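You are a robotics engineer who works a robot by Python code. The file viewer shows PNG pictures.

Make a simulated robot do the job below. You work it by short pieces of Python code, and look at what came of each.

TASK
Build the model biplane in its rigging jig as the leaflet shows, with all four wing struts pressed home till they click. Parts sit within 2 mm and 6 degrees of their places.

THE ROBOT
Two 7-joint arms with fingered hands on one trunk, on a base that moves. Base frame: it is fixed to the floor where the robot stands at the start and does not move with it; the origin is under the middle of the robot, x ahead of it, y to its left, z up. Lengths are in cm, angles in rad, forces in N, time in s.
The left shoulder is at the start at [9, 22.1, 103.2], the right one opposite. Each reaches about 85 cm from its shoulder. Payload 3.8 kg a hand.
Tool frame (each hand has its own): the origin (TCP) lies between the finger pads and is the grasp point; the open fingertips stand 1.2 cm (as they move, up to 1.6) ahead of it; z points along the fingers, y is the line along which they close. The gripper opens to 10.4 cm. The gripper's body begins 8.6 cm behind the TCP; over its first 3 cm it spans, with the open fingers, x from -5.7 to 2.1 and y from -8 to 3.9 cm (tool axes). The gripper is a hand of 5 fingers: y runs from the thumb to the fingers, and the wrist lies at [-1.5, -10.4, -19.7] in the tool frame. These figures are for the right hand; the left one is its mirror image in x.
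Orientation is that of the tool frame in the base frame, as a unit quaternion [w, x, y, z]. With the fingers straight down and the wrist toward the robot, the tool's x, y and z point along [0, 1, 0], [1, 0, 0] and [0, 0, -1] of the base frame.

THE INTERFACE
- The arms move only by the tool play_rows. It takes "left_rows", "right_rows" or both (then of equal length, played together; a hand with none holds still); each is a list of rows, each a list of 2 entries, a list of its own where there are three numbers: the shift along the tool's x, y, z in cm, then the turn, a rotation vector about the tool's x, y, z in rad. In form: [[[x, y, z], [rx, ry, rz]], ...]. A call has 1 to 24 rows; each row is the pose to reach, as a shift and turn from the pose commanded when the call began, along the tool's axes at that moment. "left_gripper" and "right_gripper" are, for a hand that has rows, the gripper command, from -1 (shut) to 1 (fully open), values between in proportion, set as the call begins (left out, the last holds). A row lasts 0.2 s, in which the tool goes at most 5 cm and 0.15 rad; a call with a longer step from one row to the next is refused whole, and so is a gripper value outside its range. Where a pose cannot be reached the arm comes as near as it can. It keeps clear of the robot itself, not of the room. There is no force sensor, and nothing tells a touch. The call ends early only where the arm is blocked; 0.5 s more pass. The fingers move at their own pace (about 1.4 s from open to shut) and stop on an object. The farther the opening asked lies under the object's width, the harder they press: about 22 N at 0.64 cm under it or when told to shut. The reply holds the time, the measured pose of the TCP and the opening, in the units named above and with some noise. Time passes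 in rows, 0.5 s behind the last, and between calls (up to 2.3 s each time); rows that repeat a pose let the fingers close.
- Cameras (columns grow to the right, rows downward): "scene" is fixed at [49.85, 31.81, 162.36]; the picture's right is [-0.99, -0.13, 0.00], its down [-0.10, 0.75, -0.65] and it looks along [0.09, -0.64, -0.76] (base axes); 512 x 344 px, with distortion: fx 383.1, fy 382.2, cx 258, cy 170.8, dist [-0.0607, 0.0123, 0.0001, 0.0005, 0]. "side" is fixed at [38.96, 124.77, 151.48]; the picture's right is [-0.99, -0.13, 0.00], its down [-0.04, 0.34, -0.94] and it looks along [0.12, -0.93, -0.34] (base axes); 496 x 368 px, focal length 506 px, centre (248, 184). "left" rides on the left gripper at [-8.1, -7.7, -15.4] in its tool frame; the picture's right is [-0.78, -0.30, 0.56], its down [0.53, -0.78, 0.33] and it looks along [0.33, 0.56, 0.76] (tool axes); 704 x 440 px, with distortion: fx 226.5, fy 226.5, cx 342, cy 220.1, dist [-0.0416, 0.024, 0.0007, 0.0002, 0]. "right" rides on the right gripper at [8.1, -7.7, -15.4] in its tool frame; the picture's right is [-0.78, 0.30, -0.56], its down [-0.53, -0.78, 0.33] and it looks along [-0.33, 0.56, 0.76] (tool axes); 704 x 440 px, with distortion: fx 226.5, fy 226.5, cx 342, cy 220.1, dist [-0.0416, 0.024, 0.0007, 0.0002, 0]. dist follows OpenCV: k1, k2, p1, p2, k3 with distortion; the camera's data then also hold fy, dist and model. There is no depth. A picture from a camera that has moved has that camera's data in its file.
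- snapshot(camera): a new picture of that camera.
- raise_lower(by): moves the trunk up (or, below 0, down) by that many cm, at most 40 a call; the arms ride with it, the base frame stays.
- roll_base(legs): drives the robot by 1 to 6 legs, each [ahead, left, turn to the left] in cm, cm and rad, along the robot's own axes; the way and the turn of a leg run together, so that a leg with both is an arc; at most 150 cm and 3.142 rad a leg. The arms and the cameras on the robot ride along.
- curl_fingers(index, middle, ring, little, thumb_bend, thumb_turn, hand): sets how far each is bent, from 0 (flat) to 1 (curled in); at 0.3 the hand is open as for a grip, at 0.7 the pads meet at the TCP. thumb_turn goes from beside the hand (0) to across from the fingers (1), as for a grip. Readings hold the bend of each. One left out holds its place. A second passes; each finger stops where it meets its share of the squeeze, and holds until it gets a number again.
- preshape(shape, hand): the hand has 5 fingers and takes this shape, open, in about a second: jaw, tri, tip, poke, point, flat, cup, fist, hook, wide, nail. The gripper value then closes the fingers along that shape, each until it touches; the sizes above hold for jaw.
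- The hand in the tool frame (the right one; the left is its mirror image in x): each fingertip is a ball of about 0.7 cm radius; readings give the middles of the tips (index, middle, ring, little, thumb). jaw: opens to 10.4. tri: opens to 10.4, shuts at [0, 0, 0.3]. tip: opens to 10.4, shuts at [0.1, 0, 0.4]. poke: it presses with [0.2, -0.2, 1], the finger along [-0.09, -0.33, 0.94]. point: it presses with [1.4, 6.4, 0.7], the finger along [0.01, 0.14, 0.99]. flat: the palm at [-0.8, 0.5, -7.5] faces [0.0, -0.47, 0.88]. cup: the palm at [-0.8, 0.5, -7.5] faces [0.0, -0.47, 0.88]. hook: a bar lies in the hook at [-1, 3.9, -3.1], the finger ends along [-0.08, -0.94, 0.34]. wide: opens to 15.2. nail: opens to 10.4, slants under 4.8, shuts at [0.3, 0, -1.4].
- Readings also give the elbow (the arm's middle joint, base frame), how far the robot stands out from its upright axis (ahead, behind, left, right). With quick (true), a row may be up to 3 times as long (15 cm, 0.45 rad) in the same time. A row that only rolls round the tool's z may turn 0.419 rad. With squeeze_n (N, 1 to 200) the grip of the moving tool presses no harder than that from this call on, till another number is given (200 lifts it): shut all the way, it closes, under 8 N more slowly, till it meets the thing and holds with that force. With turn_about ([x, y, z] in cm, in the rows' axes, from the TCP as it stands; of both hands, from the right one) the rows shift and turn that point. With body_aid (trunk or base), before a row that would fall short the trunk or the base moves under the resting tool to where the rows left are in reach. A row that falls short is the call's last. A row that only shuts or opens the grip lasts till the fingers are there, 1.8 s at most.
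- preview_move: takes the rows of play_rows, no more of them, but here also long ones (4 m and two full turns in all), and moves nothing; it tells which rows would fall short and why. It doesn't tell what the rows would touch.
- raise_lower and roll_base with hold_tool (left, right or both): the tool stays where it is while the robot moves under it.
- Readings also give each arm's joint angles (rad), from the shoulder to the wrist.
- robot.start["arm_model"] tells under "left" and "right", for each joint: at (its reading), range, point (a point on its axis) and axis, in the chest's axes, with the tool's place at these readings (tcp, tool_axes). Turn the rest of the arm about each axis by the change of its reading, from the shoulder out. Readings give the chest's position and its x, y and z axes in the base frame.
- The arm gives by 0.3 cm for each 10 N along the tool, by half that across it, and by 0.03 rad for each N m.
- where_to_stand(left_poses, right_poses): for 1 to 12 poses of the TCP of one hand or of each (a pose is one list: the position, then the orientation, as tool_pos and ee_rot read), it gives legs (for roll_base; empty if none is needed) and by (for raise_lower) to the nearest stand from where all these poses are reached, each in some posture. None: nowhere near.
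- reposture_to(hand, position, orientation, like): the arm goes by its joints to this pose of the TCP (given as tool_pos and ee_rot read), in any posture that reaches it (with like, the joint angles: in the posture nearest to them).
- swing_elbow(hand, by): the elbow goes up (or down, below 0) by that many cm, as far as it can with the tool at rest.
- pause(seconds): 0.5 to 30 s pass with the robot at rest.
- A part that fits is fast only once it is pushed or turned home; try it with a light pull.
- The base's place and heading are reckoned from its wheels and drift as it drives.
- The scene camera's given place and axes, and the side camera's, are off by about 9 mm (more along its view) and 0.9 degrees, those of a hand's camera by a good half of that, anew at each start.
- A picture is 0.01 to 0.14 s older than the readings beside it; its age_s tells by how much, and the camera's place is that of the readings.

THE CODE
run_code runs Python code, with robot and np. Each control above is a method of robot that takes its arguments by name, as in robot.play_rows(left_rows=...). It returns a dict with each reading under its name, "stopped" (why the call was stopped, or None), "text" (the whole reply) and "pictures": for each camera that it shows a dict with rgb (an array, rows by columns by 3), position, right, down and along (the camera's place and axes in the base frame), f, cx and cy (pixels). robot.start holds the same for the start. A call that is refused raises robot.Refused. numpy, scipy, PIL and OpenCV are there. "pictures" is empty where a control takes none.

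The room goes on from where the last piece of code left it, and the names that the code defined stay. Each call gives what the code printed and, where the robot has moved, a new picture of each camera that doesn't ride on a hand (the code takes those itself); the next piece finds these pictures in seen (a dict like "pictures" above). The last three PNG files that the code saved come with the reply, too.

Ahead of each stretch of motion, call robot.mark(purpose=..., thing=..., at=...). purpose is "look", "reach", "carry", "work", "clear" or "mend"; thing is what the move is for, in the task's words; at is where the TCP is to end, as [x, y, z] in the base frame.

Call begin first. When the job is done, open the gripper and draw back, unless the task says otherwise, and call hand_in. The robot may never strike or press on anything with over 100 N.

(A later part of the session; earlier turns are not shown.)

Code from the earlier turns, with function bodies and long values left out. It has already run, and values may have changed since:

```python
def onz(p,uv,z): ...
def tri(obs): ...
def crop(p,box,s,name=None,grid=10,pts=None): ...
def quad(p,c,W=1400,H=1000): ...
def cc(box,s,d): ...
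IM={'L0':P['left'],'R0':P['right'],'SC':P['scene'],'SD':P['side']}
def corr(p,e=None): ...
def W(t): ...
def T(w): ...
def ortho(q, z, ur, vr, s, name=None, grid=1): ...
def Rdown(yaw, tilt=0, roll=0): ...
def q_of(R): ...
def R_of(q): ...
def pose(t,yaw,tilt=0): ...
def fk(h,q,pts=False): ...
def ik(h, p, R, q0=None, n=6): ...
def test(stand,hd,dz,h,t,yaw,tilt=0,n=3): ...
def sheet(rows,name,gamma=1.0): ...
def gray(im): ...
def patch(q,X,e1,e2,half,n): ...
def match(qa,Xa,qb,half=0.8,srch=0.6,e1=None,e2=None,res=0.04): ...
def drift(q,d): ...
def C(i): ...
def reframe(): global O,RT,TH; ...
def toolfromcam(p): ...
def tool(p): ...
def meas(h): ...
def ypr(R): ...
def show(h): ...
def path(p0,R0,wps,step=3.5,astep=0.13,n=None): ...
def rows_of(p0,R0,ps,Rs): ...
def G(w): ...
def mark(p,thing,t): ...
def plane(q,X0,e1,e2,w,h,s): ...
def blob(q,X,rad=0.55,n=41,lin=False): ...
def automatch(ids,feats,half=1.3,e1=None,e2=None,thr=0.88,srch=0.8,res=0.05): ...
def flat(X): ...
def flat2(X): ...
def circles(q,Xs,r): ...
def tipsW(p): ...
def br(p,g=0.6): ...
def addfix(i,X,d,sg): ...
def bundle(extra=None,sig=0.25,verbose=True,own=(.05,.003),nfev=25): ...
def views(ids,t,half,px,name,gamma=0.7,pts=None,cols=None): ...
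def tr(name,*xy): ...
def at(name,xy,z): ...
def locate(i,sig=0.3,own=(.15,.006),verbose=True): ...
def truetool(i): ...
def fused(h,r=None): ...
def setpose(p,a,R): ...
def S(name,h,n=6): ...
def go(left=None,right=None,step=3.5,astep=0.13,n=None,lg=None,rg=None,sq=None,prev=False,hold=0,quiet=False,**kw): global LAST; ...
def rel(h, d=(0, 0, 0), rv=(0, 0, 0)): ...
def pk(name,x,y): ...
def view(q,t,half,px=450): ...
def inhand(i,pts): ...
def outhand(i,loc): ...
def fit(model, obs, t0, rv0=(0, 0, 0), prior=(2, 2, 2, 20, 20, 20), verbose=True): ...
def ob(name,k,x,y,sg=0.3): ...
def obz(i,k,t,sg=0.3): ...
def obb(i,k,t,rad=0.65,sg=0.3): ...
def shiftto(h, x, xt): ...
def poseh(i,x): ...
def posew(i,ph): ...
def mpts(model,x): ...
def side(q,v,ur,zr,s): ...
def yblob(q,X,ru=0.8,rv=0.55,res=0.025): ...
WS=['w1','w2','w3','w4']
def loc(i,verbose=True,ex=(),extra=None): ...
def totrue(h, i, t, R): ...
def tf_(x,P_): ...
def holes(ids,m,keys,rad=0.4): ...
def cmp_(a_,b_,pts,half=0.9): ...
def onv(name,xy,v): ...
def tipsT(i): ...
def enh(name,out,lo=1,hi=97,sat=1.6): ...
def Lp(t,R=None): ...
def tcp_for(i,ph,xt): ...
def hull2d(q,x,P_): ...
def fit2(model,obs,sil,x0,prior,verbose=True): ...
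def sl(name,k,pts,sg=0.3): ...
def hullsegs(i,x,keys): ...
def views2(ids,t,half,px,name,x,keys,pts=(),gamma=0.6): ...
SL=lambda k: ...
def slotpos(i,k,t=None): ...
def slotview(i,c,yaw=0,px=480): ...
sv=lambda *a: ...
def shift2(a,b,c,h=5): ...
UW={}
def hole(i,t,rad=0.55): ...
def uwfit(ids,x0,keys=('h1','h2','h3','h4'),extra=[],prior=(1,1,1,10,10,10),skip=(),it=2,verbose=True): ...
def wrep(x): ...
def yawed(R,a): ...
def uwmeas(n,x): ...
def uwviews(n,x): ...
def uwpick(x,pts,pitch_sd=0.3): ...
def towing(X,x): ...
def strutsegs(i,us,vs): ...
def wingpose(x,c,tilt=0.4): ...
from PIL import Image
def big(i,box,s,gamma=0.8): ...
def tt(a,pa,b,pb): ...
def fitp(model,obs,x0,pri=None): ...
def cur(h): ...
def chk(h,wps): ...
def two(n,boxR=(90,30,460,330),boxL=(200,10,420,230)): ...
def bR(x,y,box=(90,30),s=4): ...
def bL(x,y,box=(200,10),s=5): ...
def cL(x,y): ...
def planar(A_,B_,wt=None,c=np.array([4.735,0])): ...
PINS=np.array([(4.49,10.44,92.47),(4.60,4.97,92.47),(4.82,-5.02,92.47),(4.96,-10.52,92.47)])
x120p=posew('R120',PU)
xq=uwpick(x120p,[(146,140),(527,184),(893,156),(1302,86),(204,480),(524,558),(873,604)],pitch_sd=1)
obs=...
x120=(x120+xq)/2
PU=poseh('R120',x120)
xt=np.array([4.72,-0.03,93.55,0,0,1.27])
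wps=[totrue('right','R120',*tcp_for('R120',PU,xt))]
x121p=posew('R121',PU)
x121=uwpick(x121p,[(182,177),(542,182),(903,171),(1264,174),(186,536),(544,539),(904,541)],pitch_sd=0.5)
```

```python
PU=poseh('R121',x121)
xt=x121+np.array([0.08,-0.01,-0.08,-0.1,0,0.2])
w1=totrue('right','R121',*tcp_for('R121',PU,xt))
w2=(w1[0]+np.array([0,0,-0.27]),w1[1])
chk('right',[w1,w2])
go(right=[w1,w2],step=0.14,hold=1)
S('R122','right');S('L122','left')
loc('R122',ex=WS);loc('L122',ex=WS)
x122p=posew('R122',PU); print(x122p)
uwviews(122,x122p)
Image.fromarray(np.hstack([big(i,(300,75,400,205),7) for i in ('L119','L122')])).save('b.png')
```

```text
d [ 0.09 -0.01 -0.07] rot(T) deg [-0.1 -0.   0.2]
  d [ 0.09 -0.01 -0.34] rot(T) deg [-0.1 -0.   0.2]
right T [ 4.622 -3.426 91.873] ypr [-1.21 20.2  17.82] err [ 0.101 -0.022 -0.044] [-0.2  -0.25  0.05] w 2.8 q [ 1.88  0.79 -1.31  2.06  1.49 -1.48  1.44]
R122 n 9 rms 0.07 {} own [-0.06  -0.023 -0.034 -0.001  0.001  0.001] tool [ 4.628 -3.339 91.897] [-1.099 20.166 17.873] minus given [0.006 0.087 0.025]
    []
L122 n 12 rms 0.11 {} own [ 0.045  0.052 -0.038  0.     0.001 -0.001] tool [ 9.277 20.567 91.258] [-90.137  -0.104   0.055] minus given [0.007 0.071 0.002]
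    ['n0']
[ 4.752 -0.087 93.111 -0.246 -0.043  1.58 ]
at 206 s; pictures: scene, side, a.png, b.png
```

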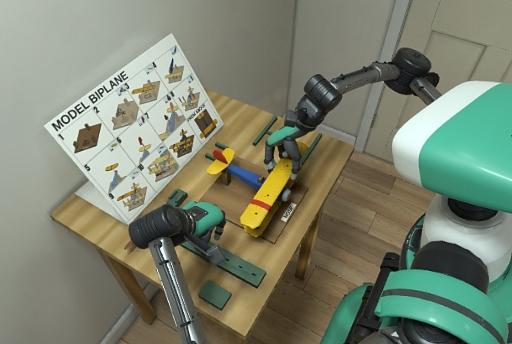

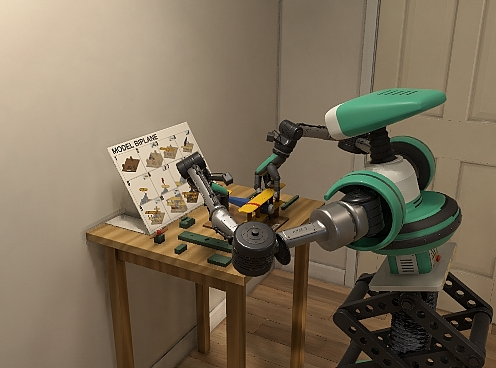

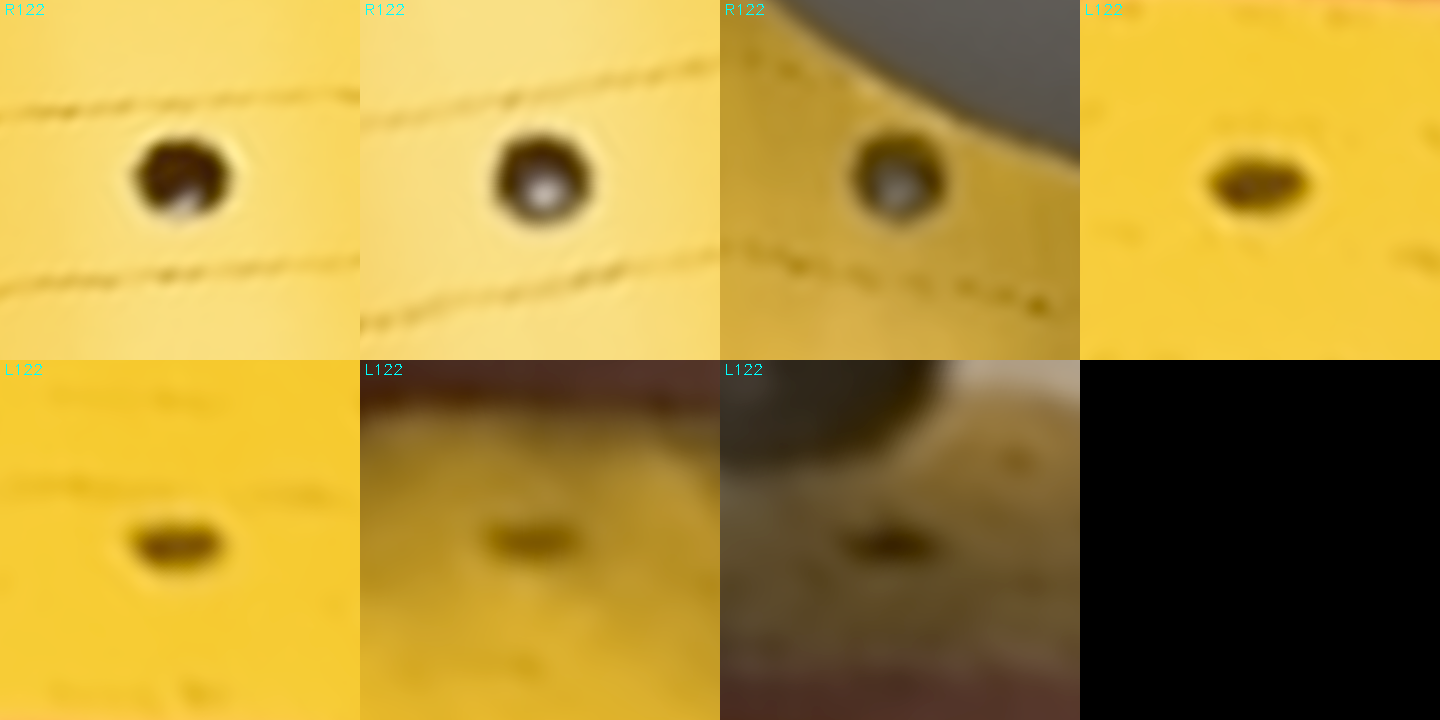

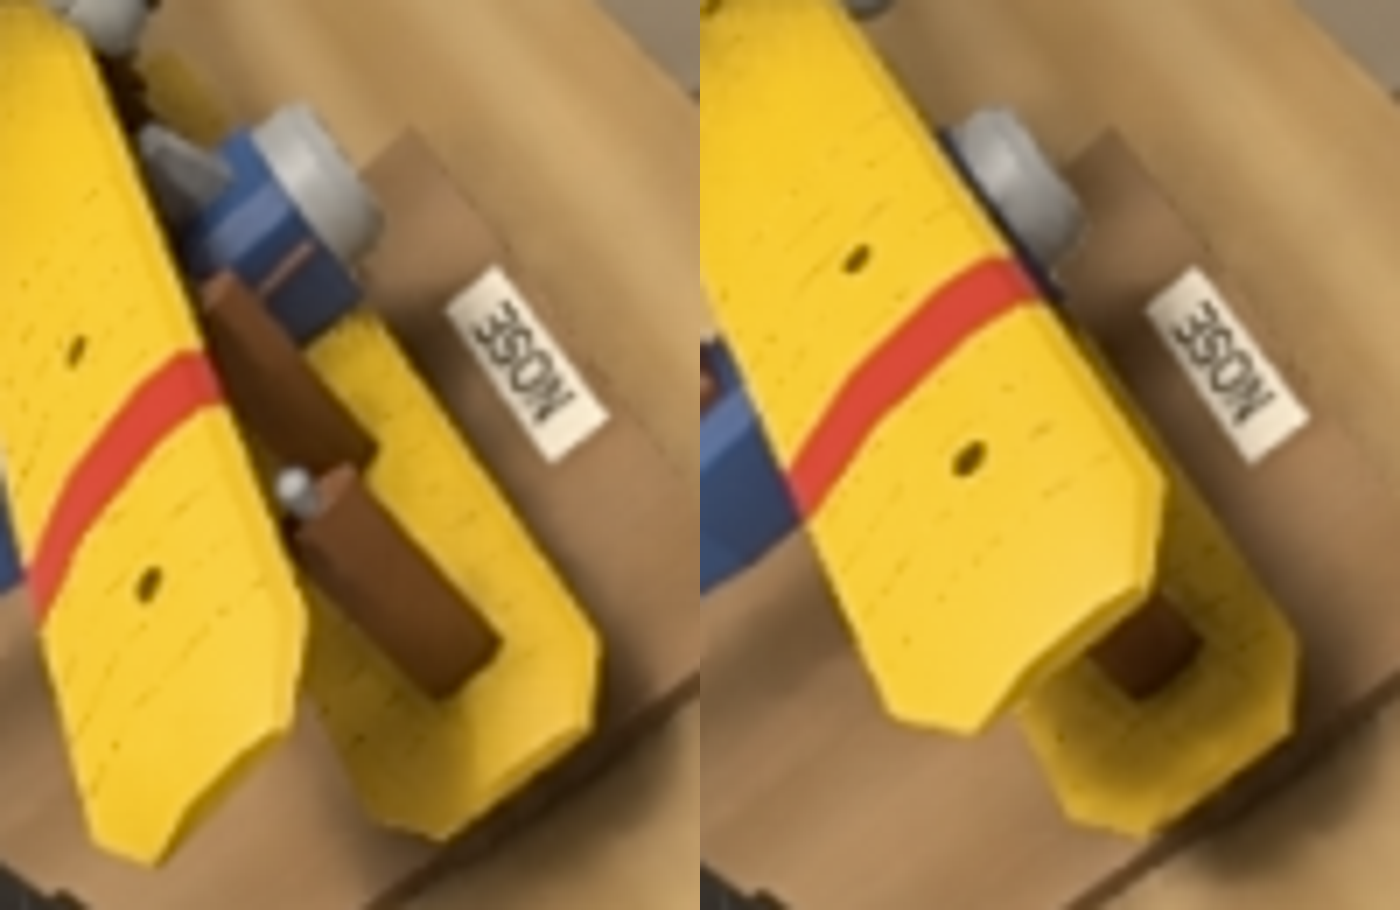

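```python
x122=uwpick(x122p,[(182,177),(543,179),(899,176),(1259,185),(178,545),(532,542),(892,546)],pitch_sd=0.5)
PU=poseh('R122',x122)
xt=x122+np.array([0,0.02,-0.29,0.1,0,-0.3])
w1=totrue('right','R122',*tcp_for('R122',PU,xt))
chk('right',[w1])
mark('carry','upper wing: lower it onto the strut pins',w1[0])
go(right=[w1],n=3,hold=1)
S('R123','right');S('L123','left')
loc('R123',ex=WS);loc('L123',ex=WS)
x123p=posew('R123',PU); print(x123p)
uwviews(123,x123p)
Image.fromarray(np.hstack([big(i,(300,75,400,205),7) for i in ('L122','L123')])).save('b.png')
```

```text
h1 ri [0.18 0.14] h2 ri [-0.06  0.03] h3 ri [-0.37 -0.34] h1 le [-0.14 -0.07] h2 le [-0.11 -0.05] h3 le [ 0.14 -0.05] h4 le [-0.   -0.13] 
pose [ 4.772 -0.077 93.095 -0.22  -0.043  1.645] sd [0.01  0.01  0.012 0.085 0.5   0.069]
holes [[4.47, 10.418, 93.054], [4.628, 4.921, 93.075], [4.915, -5.075, 93.114], [5.073, -10.573, 93.135]] TE-up deg 0.04 h1-end up deg -0.22
  d [-0.02  0.02 -0.3 ] rot(T) deg [ 0.1  0.  -0.3]
right T [ 4.531 -3.398 91.509] ypr [-1.51 20.47 18.18] err [ 0.027 -0.017 -0.112] [ 0.05  0.02 -0.08] w 2.91 q [ 1.87  0.8  -1.31  2.07  1.48 -1.48  1.45]
R123 n 8 rms 0.08 {} own [-0.048 -0.023 -0.039 -0.001  0.001  0.   ] tool [ 4.544 -3.318 91.54 ] [-1.438 20.43  18.263] minus given [0.013 0.081 0.031]
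    []
L123 n 12 rms 0.10 {} own [ 0.042  0.068 -0.043  0.001  0.002 -0.   ] tool [ 9.293 20.578 91.257] [-90.164  -0.111   0.042] minus given [0.02  0.091 0.001]
    ['n0']
[ 4.72  -0.065 92.758  0.154  0.209  1.172]
at 208 s; pictures: scene, side, a.png, b.png
```

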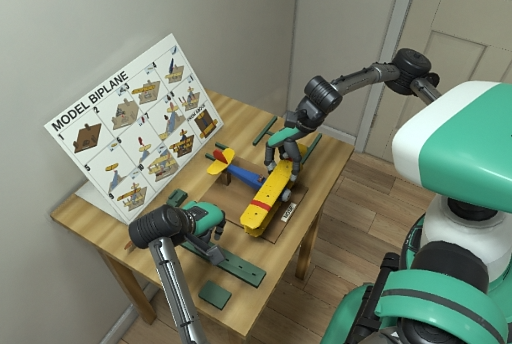

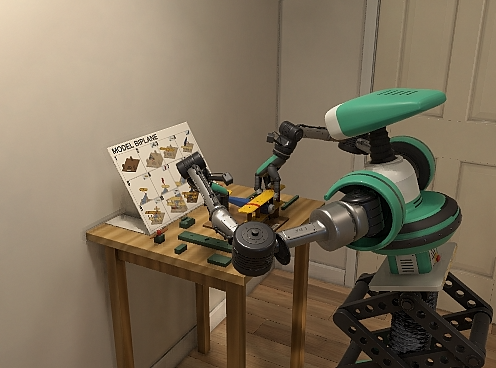

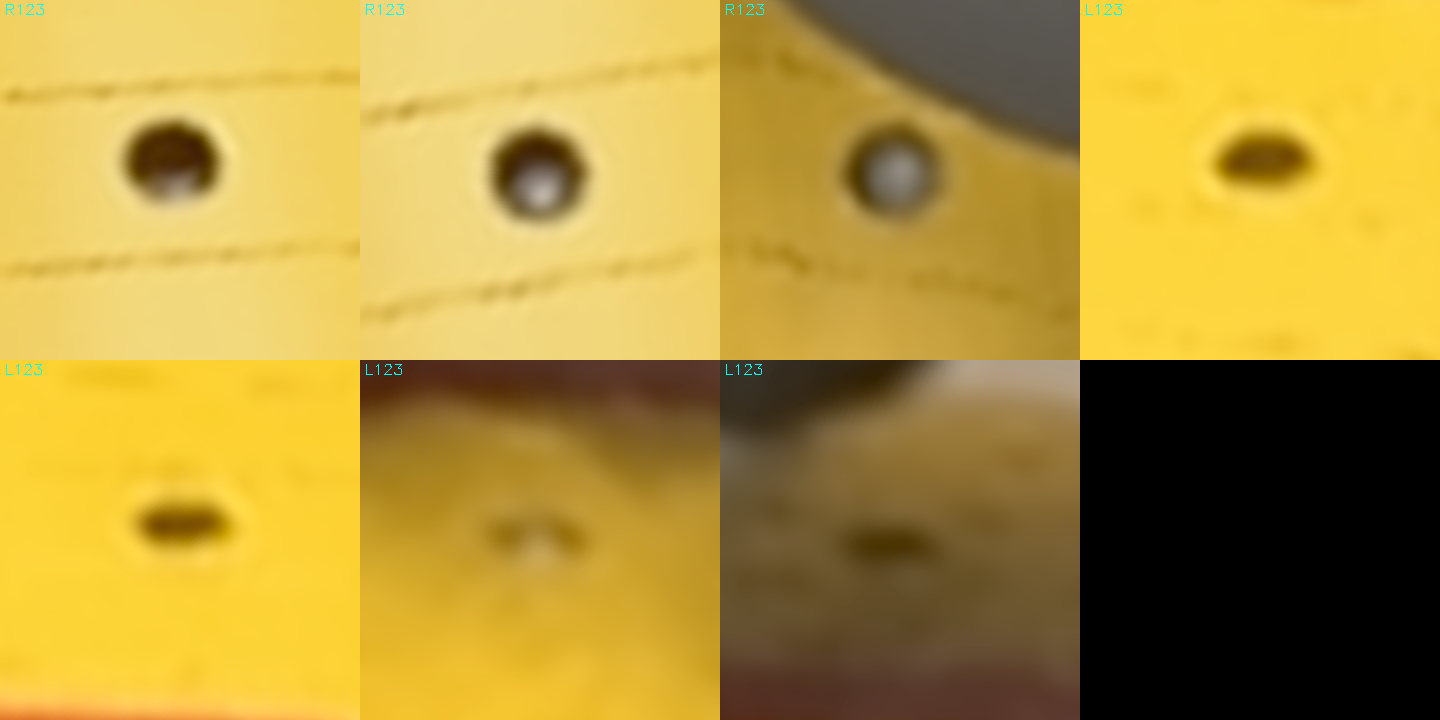

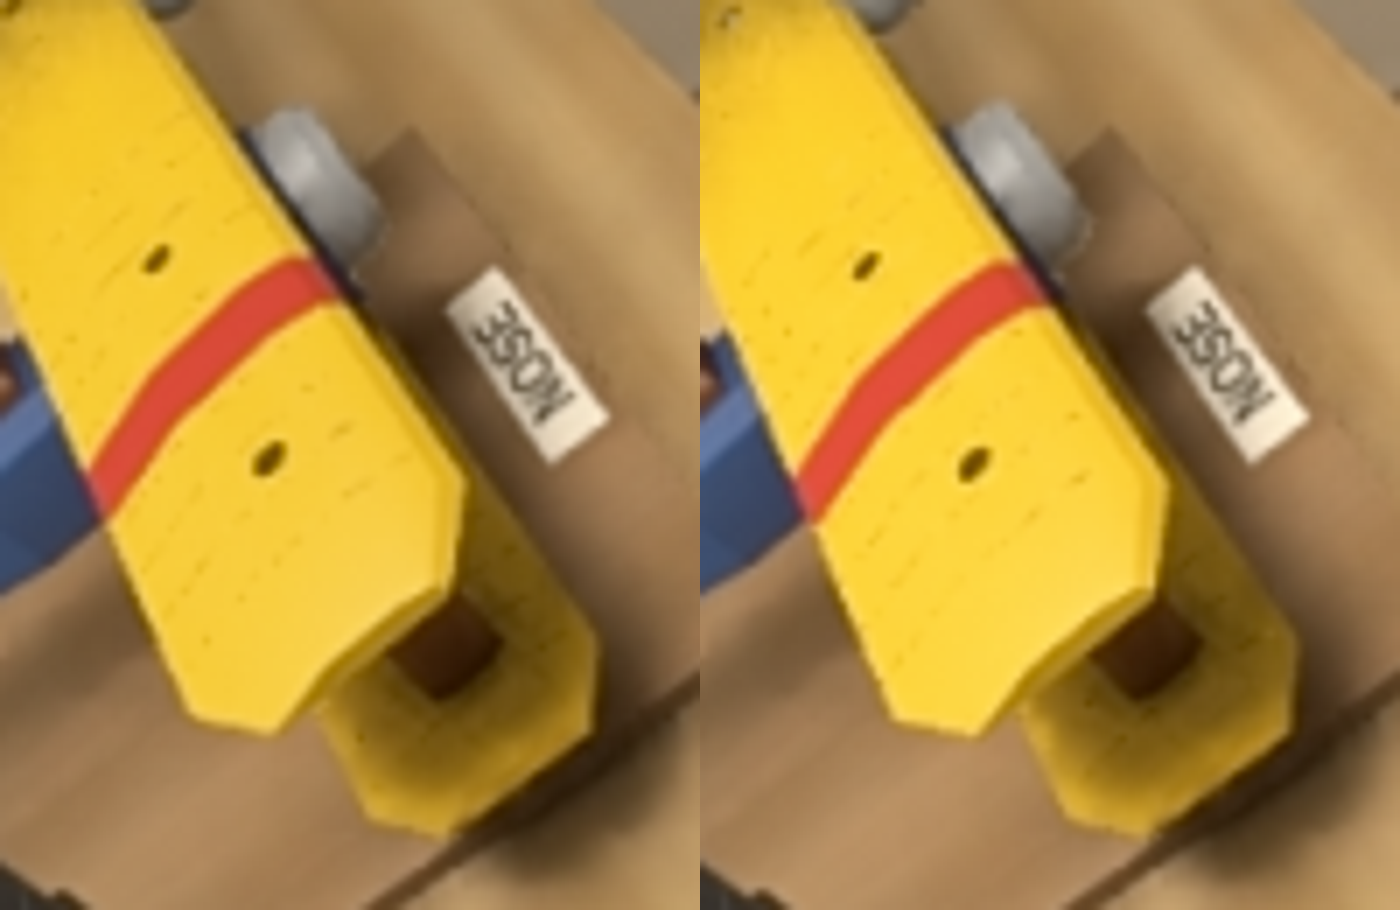

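```python
x123=uwpick(x123p,[(172,162),(538,174),(893,171),(1264,160),(183,524),(538,541),(890,547)],pitch_sd=0.5)
print(poseh('R123',x123)[0],PU[0])
print(IM['R122']['tips'],IM['R123']['tips'])
for nm,px in [('cowl',(345,98)),('fin',(228,174)),('pilot',(292,124)),('strut1',(369,169))]:
    print(nm,shift2('L122','L123',px,6),shift2('L116','L123',px,6))
two(123,(200,100,460,330))
```

```text
h1 ri [ 0.22 -0.  ] h2 ri [-0.05  0.01] h3 ri [-0.62 -0.01] h1 le [-0.   -0.21] h2 le [-0.06  0.01] h3 le [-0.2   0.01] h4 le [-0.01 -0.  ] 
pose [ 4.729 -0.057 92.821  0.71   0.209  1.425] sd [0.008 0.01  0.012 0.086 0.5   0.06 ]
holes [[4.468, 10.439, 92.951], [4.604, 4.941, 92.883], [4.853, -5.055, 92.759], [4.99, -10.553, 92.69]] TE-up deg -0.2 h1-end up deg 0.71
[ 3.487 -0.35  -0.151] [ 3.46  -0.337 -0.094]
[[ 0.75  2.17  0.38]
 [-0.88  1.69  0.29]
 [-2.56 -0.57 -6.25]
 [-3.69 -0.66 -6.84]
 [-0.04 -2.46  0.28]] [[ 0.95  2.02  0.36]
 [-0.84  1.59  0.16]
 [-2.5  -0.55 -6.37]
 [-3.7  -0.61 -6.98]
 [ 0.06 -2.31  0.25]]
cowl (np.float64(0.4), np.float64(-0.2), 0.987) (np.float64(-0.3), np.float64(0.2), 0.789)
fin (np.float64(0.1), np.float64(-0.2), 0.995) (np.float64(-0.6), np.float64(-0.1), 0.996)
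pilot (np.float64(0.2), np.float64(-0.1), 0.982) (np.float64(3.0), np.float64(-2.4), 0.232)
strut1 (np.float64(0.0), np.float64(-0.1), 0.997) (np.float64(1.7), np.float64(-1.9), 0.955)
at 208 s; pictures: b.png, c.png
```

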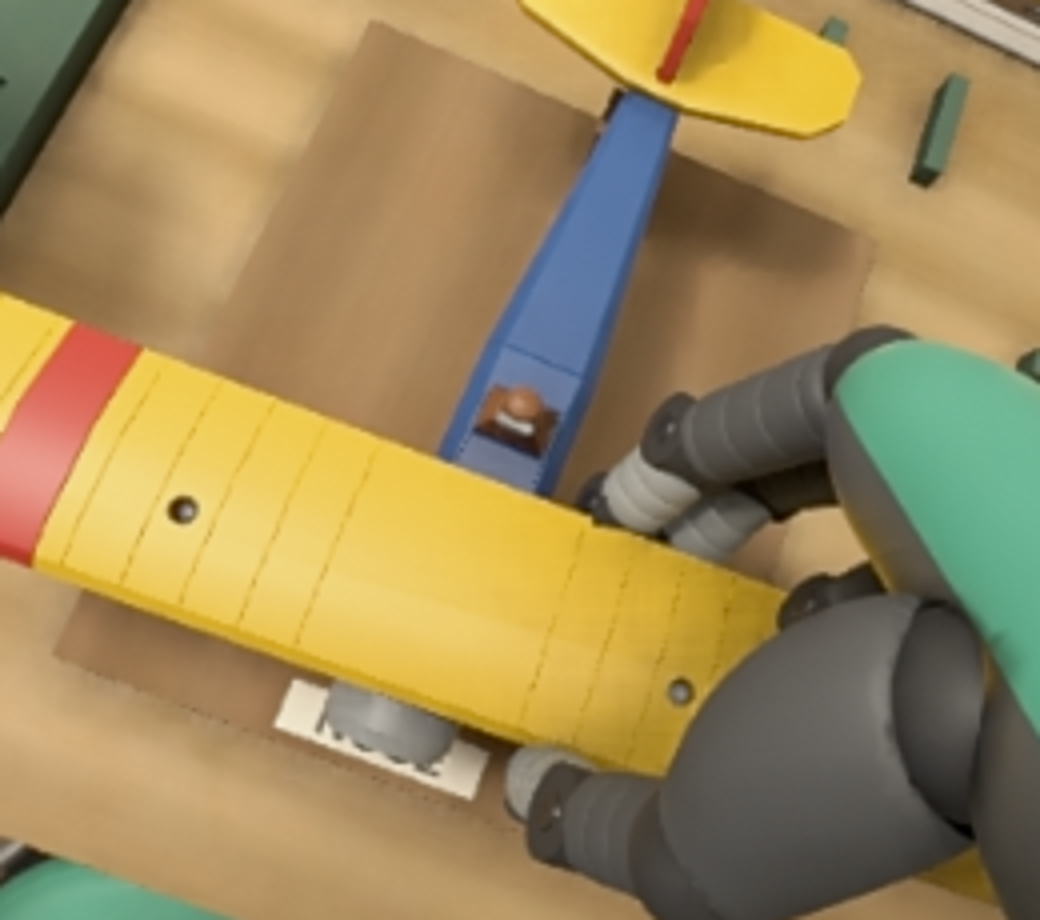

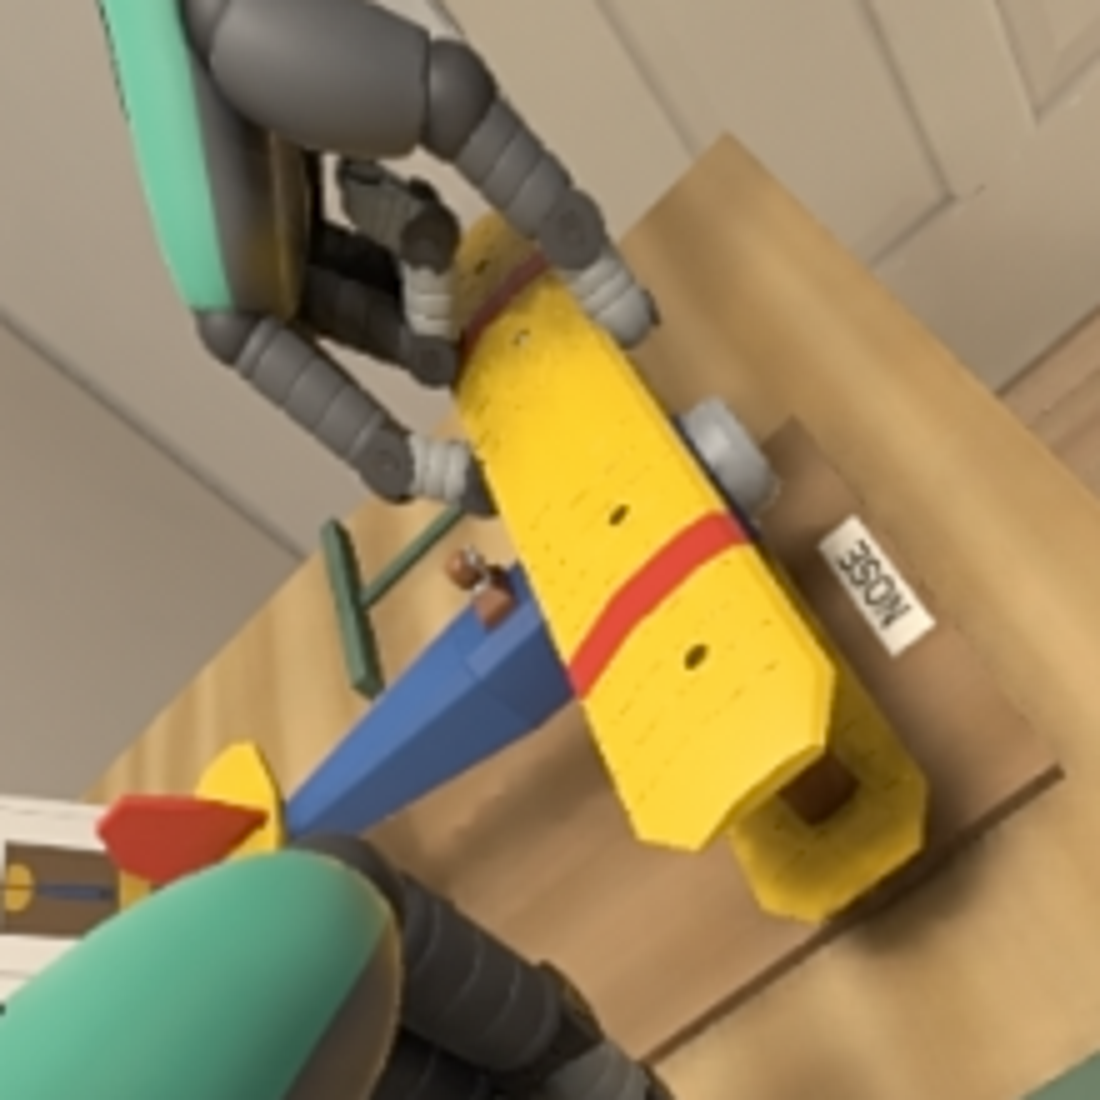

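```python
PU=poseh('R123',x123)
xt=np.array([4.735,-0.02,92.80,0.1,0.2,0.05])
w1=totrue('right','R123',*tcp_for('R123',PU,xt))
chk('right',[w1])
mark('work','upper wing: square it in the jig',w1[0])
go(right=[w1],n=3,hold=1)
S('R124','right');S('L124','left')
loc('R124',ex=WS);loc('L124',ex=WS)
x124p=posew('R124',PU); print(x124p)
uwviews(124,x124p)
Image.fromarray(np.hstack([big(i,(300,75,400,205),7) for i in ('L123','L124')])).save('b.png')
print(shift2('L123','L124',(369,169),6),shift2('L123','L124',(228,174),6))
```

```text
d [-0.07  0.03  0.01] rot(T) deg [-0.6 -0.  -1.4]
right T [ 4.477 -3.438 91.643] ypr [-3.02 20.22 17.63] err [ 0.045 -0.087  0.008] [ 0.13 -0.2  -0.02] w 2.78 q [ 1.88  0.79 -1.31  2.08  1.48 -1.49  1.48]
R124 n 8 rms 0.07 {} own [-0.056 -0.032 -0.028 -0.001  0.001  0.001] tool [ 4.498 -3.346 91.663] [-2.921 20.186 17.713] minus given [0.021 0.093 0.02 ]
    []
L124 n 12 rms 0.10 {} own [ 0.036  0.062 -0.043  0.001  0.002 -0.   ] tool [ 9.289 20.581 91.263] [-90.165  -0.105   0.046] minus given [0.023 0.086 0.007]
    ['n0']
[ 4.752 -0.079 92.915  0.185 -0.017  0.133]
(np.float64(-1.2), np.float64(1.1), 0.99) (np.float64(0.0), np.float64(0.0), 0.999)
at 209 s; pictures: scene, side, a.png, b.png
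```

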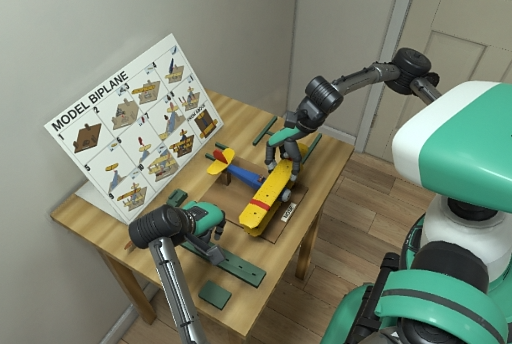

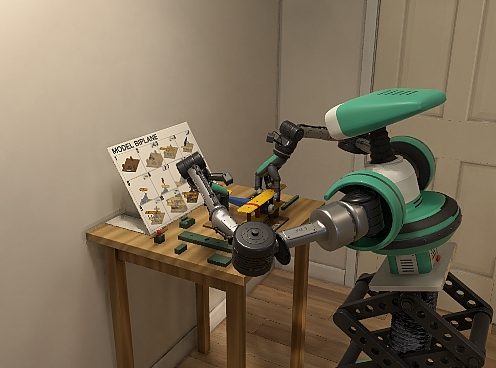

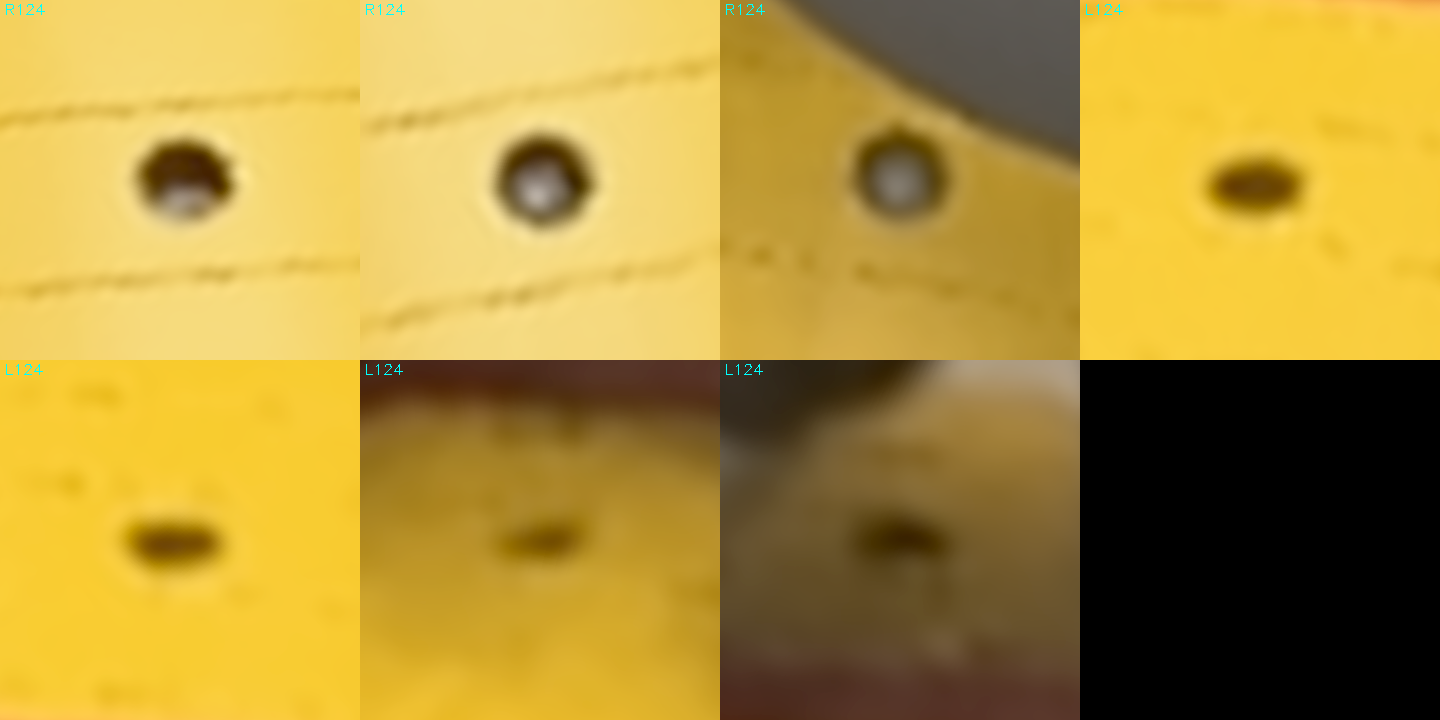

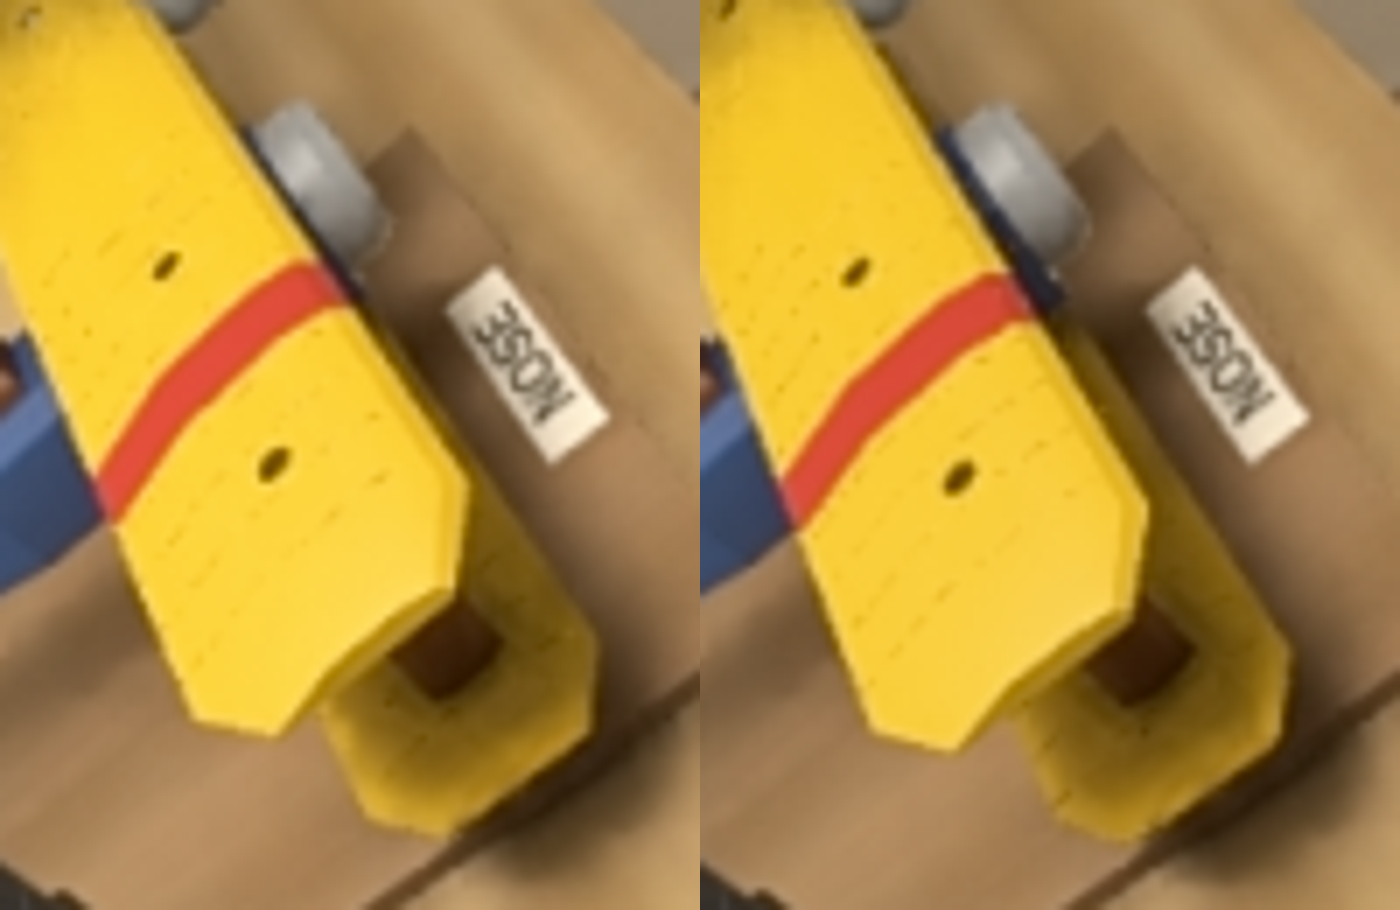

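```python
x124=uwpick(x124p,[(185,180),(544,180),(900,174),(1255,186),(173,544),(542,541),(901,540)],pitch_sd=0.5)
t0,R0=cur('right')
mark('clear','upper wing',t0+np.array([0,0,-0.08]))
go(right=[(t0+np.array([0,0,-0.08]),R0)],n=1,hold=3,rg=G(7.6))
S('R125','right');S('L125','left')
loc('R125',ex=WS);loc('L125',ex=WS)
x125p=x124.copy(); x125p[2]=92.6
uwviews(125,x125p)
two(125,(100,100,460,330))
print(tipsT('R125'))
```

```text
h1 ri [0.18 0.03] h2 ri [-0.03  0.02] h3 ri [-0.45 -0.1 ] h1 le [-0.12 -0.07] h2 le [ 0.08 -0.17] h3 le [-0.09  0.05] h4 le [-0.02 -0.06] 
pose [ 4.763 -0.076 92.905  0.082 -0.017  0.023] sd [0.008 0.01  0.012 0.083 0.5   0.06 ]
holes [[4.759, 10.424, 92.92], [4.761, 4.924, 92.912], [4.765, -5.076, 92.898], [4.768, -10.576, 92.89]] TE-up deg 0.02 h1-end up deg 0.08
right T [ 4.64  -3.337 91.437] ypr [-2.97 20.23 17.71] err [ 0.208  0.015 -0.118] [ 0.21 -0.2  -0.  ] w 7.64 q [ 1.88  0.79 -1.31  2.07  1.47 -1.48  1.48]
R125 n 8 rms 0.10 {} own [-0.031 -0.009 -0.068 -0.001  0.     0.   ] tool [ 4.645 -3.292 91.5  ] [-2.933 20.17  17.732] minus given [0.004 0.045 0.063]
    []
L125 n 12 rms 0.10 {} own [ 0.038  0.062 -0.045  0.001  0.002 -0.   ] tool [ 9.287 20.583 91.264] [-90.166  -0.104   0.046] minus given [0.02  0.088 0.007]
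    ['n0']
[[ 8.859 -2.54  89.861]
 [ 8.577 -4.284 89.277]
 [ 5.394 -7.386 96.11 ]
 [ 5.158 -8.642 96.368]
 [ 0.304 -3.    92.797]]
at 211 s; pictures: scene, side, a.png, b.png, c.png
```

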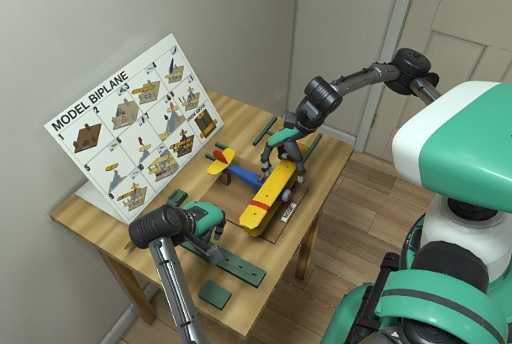

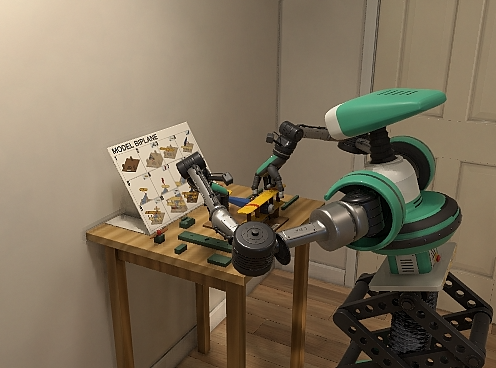

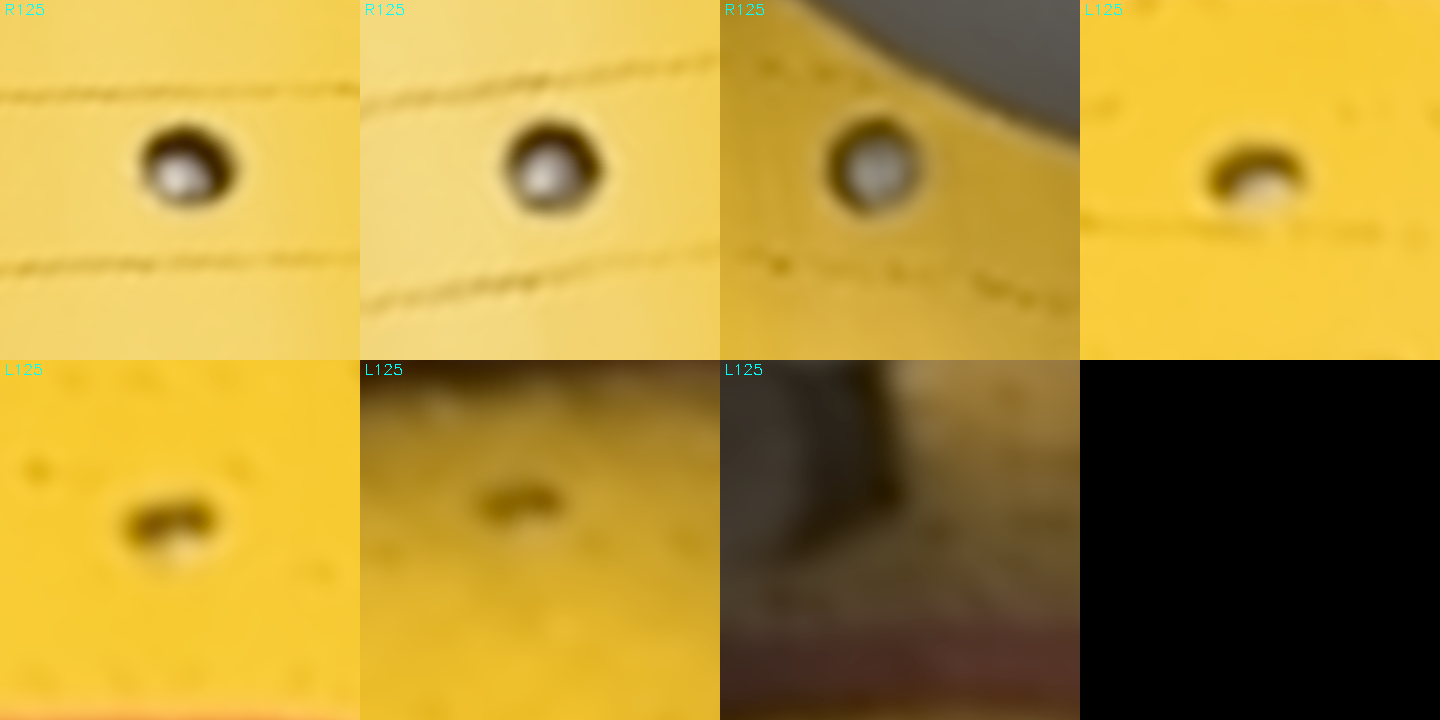

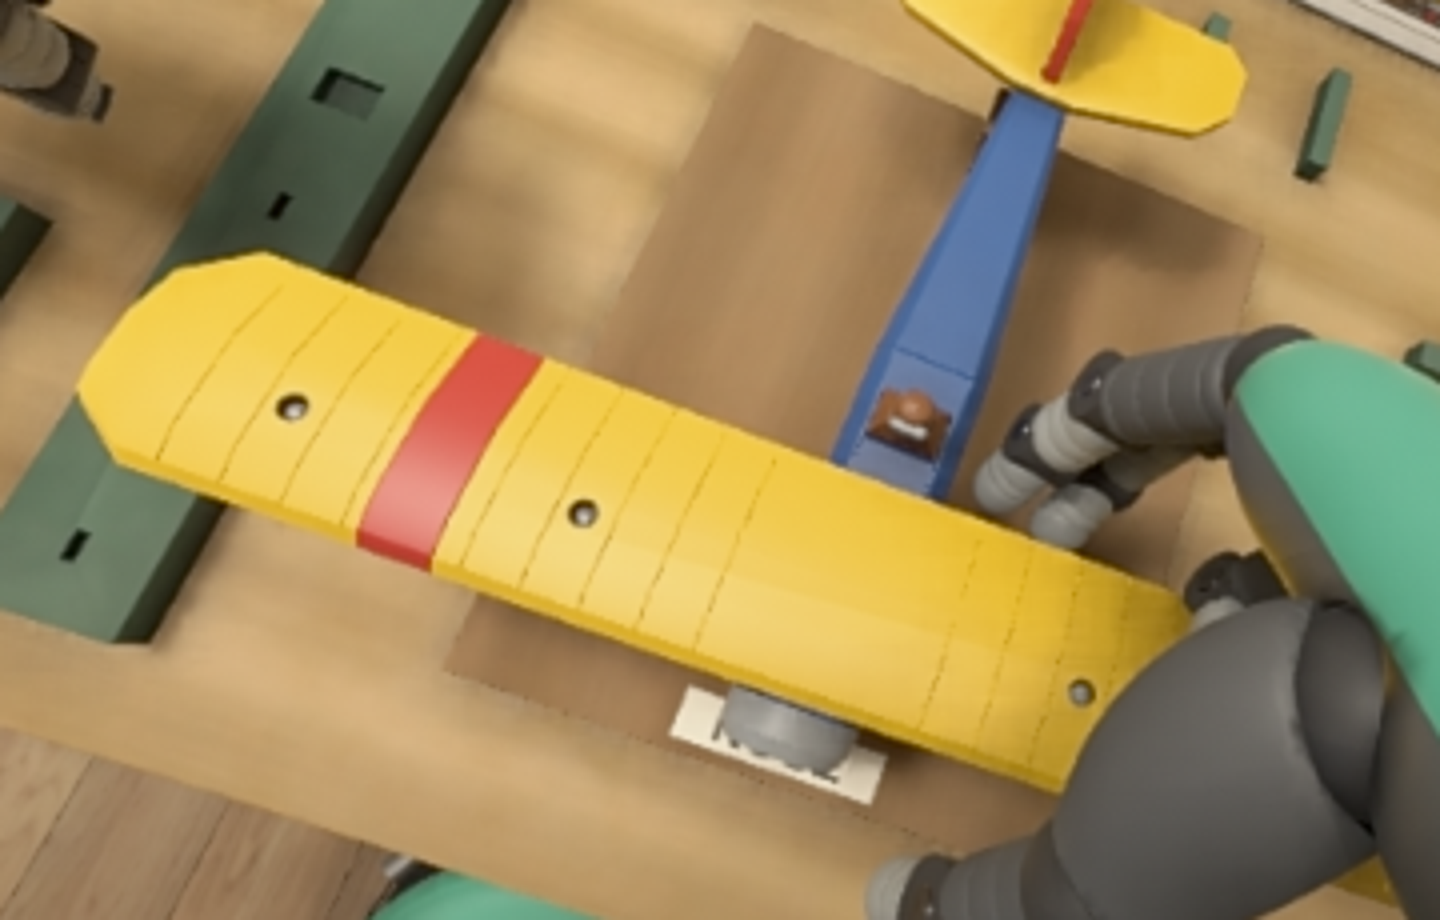

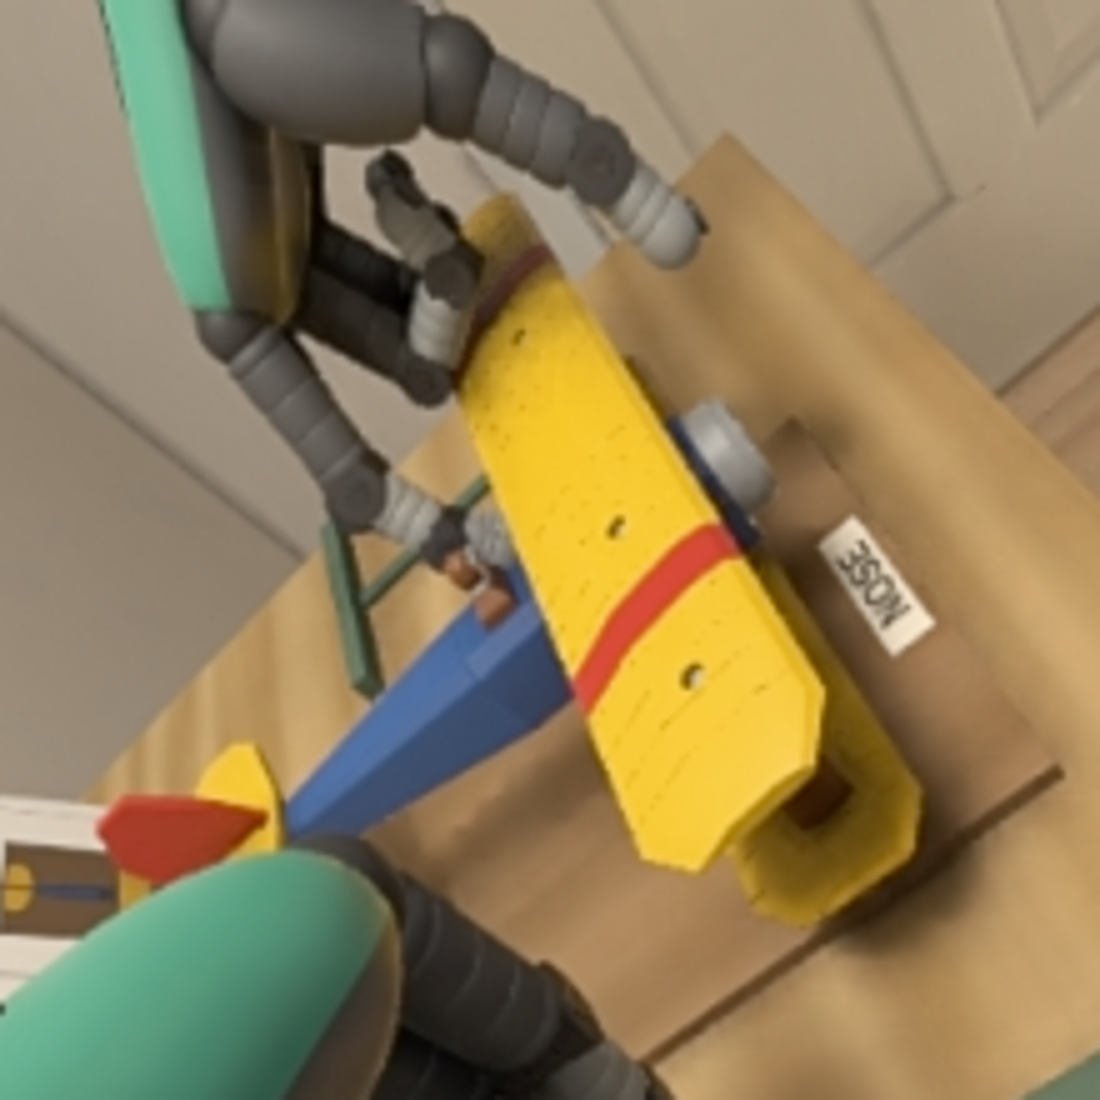

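```python
xq=uwpick(x125p,[(188,167),(553,167),(873,167),(1257,180),(172,531),(522,511),None],pitch_sd=2)
def bR2(x,y): return bR(x,y,box=(100,100))
obs=[('h1','R125',bR2(292,407),.3),('h2','R125',bR2(583,513),.3),('h3','R125',bR2(1081,693),.4),('h1','L125',bL(692,677),.4),('h2','L125',bL(617,527),.4),('h3','L125',bL(520,337),.5),
 ('A','R125',bR2(264,252),.5),('B','R125',bR2(177,269),.5),('D','R125',bR2(116,460),.7),('D','L125',bL(826,694),.8),('F','L125',bL(815,772),1),('A','L125',bL(640,858),1),('B','L125',bL(697,872),1)]
x125=fitp(UW,obs,xq); wrep(x125)
print(shift2('L124','L125',(369,169),6),shift2('L124','L125',(228,174),6),shift2('L124','L125',(345,98),6))
```

```text
h1 ri [0.13 0.31] h2 ri [-0.11  0.12] h3 ri [-0.38  0.06] h1 le [-0.28  0.05] h2 le [-0.33  0.04] h3 le [-0.28  0.12] 
pose [ 4.865 -0.039 92.75  -0.501 -0.017  0.403] sd [0.01  0.01  0.02  0.146 2.    0.082]
holes [[4.791, 10.46, 92.658], [4.829, 4.961, 92.706], [4.9, -5.039, 92.793], [4.939, -10.538, 92.842]] TE-up deg 0.02 h1-end up deg -0.5
x [ 4.86 -0.02 92.77 -0.67  4.38  0.22] sd [0.02 0.01 0.03 0.19 0.75 0.1 ]
[('h1', 'R125', [0.2, 0.1]), ('h2', 'R125', [-0.3, 0.0]), ('h3', 'R125', [-0.3, 0.2]), ('h1', 'L125', [-0.2, 0.2]), ('h2', 'L125', [-0.3, 0.4]), ('h3', 'L125', [-0.4, 0.1]), ('A', 'R125', [-0.0, 0.1]), ('B', 'R125', [-0.1, -0.0]), ('D', 'R125', [0.4, 1.0]), ('D', 'L125', [-0.8, -1.2]), ('F', 'L125', [-0.2, -0.2]), ('A', 'L125', [-0.2, -0.1]), ('B', 'L125', [-0.6, 0.2])]
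holes [[4.811, 10.478, 92.652], [4.835, 4.978, 92.716], [4.879, -5.021, 92.831], [4.903, -10.521, 92.894]] TE-up deg -4.38 h1-end up deg -0.66
(np.float64(0.3), np.float64(0.2), 0.984) (np.float64(0.0), np.float64(0.0), 1.0) (np.float64(-0.1), np.float64(0.1), 0.994)
at 211 s; pictures: none, as the robot has not moved
```

```python
t0,R0=cur('right')
wps=[(t0+np.array([0.35,-0.1,1.2]),R0),(t0+np.array([0.5,-0.3,4.6]),R0),(np.array([4.9,-6.0,97.0]),Rdown(0,0,0))]
chk('right',wps)
go(right=wps,step=1.6,astep=0.1,prev=True)
mark('clear','upper wing',wps[-1][0])
go(right=wps,step=1.6,astep=0.1,hold=1)
S('R126','right');S('L126','left')
loc('R126',ex=WS);loc('L126',ex=WS)
uwviews(126,x125)
two(126,(100,60,460,330))
```

```text
d [ 0.35 -0.1   1.2 ] rot(T) deg [0. 0. 0.]
  d [ 0.5 -0.3  4.6] rot(T) deg [0. 0. 0.]
  d [ 0.47 -2.65  5.44] rot(T) deg [-17.8 -19.8   6.1]
10 every row is in reach
right T [ 5.018 -5.882 97.002] ypr [-0.02 -0.32 -0.03] err [0.118 0.118 0.002] [-0.03 -0.32 -0.02] w 7.64 q [ 2.1   0.74 -1.35  2.18  1.29 -1.69  1.4 ]
R126 n 23 rms 0.06 {} own [-0.012 -0.051  0.013 -0.001  0.     0.   ] tool [ 5.074 -5.839 97.003] [ 0.025 -0.345 -0.011] minus given [0.056 0.044 0.001]
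    ['n0', 'n1']
L126 n 12 rms 0.10 {} own [ 0.014  0.061 -0.001  0.001  0.001 -0.   ] tool [ 9.285 20.6   91.264] [-90.176  -0.113   0.025] minus given [ 0.046  0.064 -0.021]
    ['n0']
at 214 s; pictures: scene, side, a.png, b.png, c.png
```

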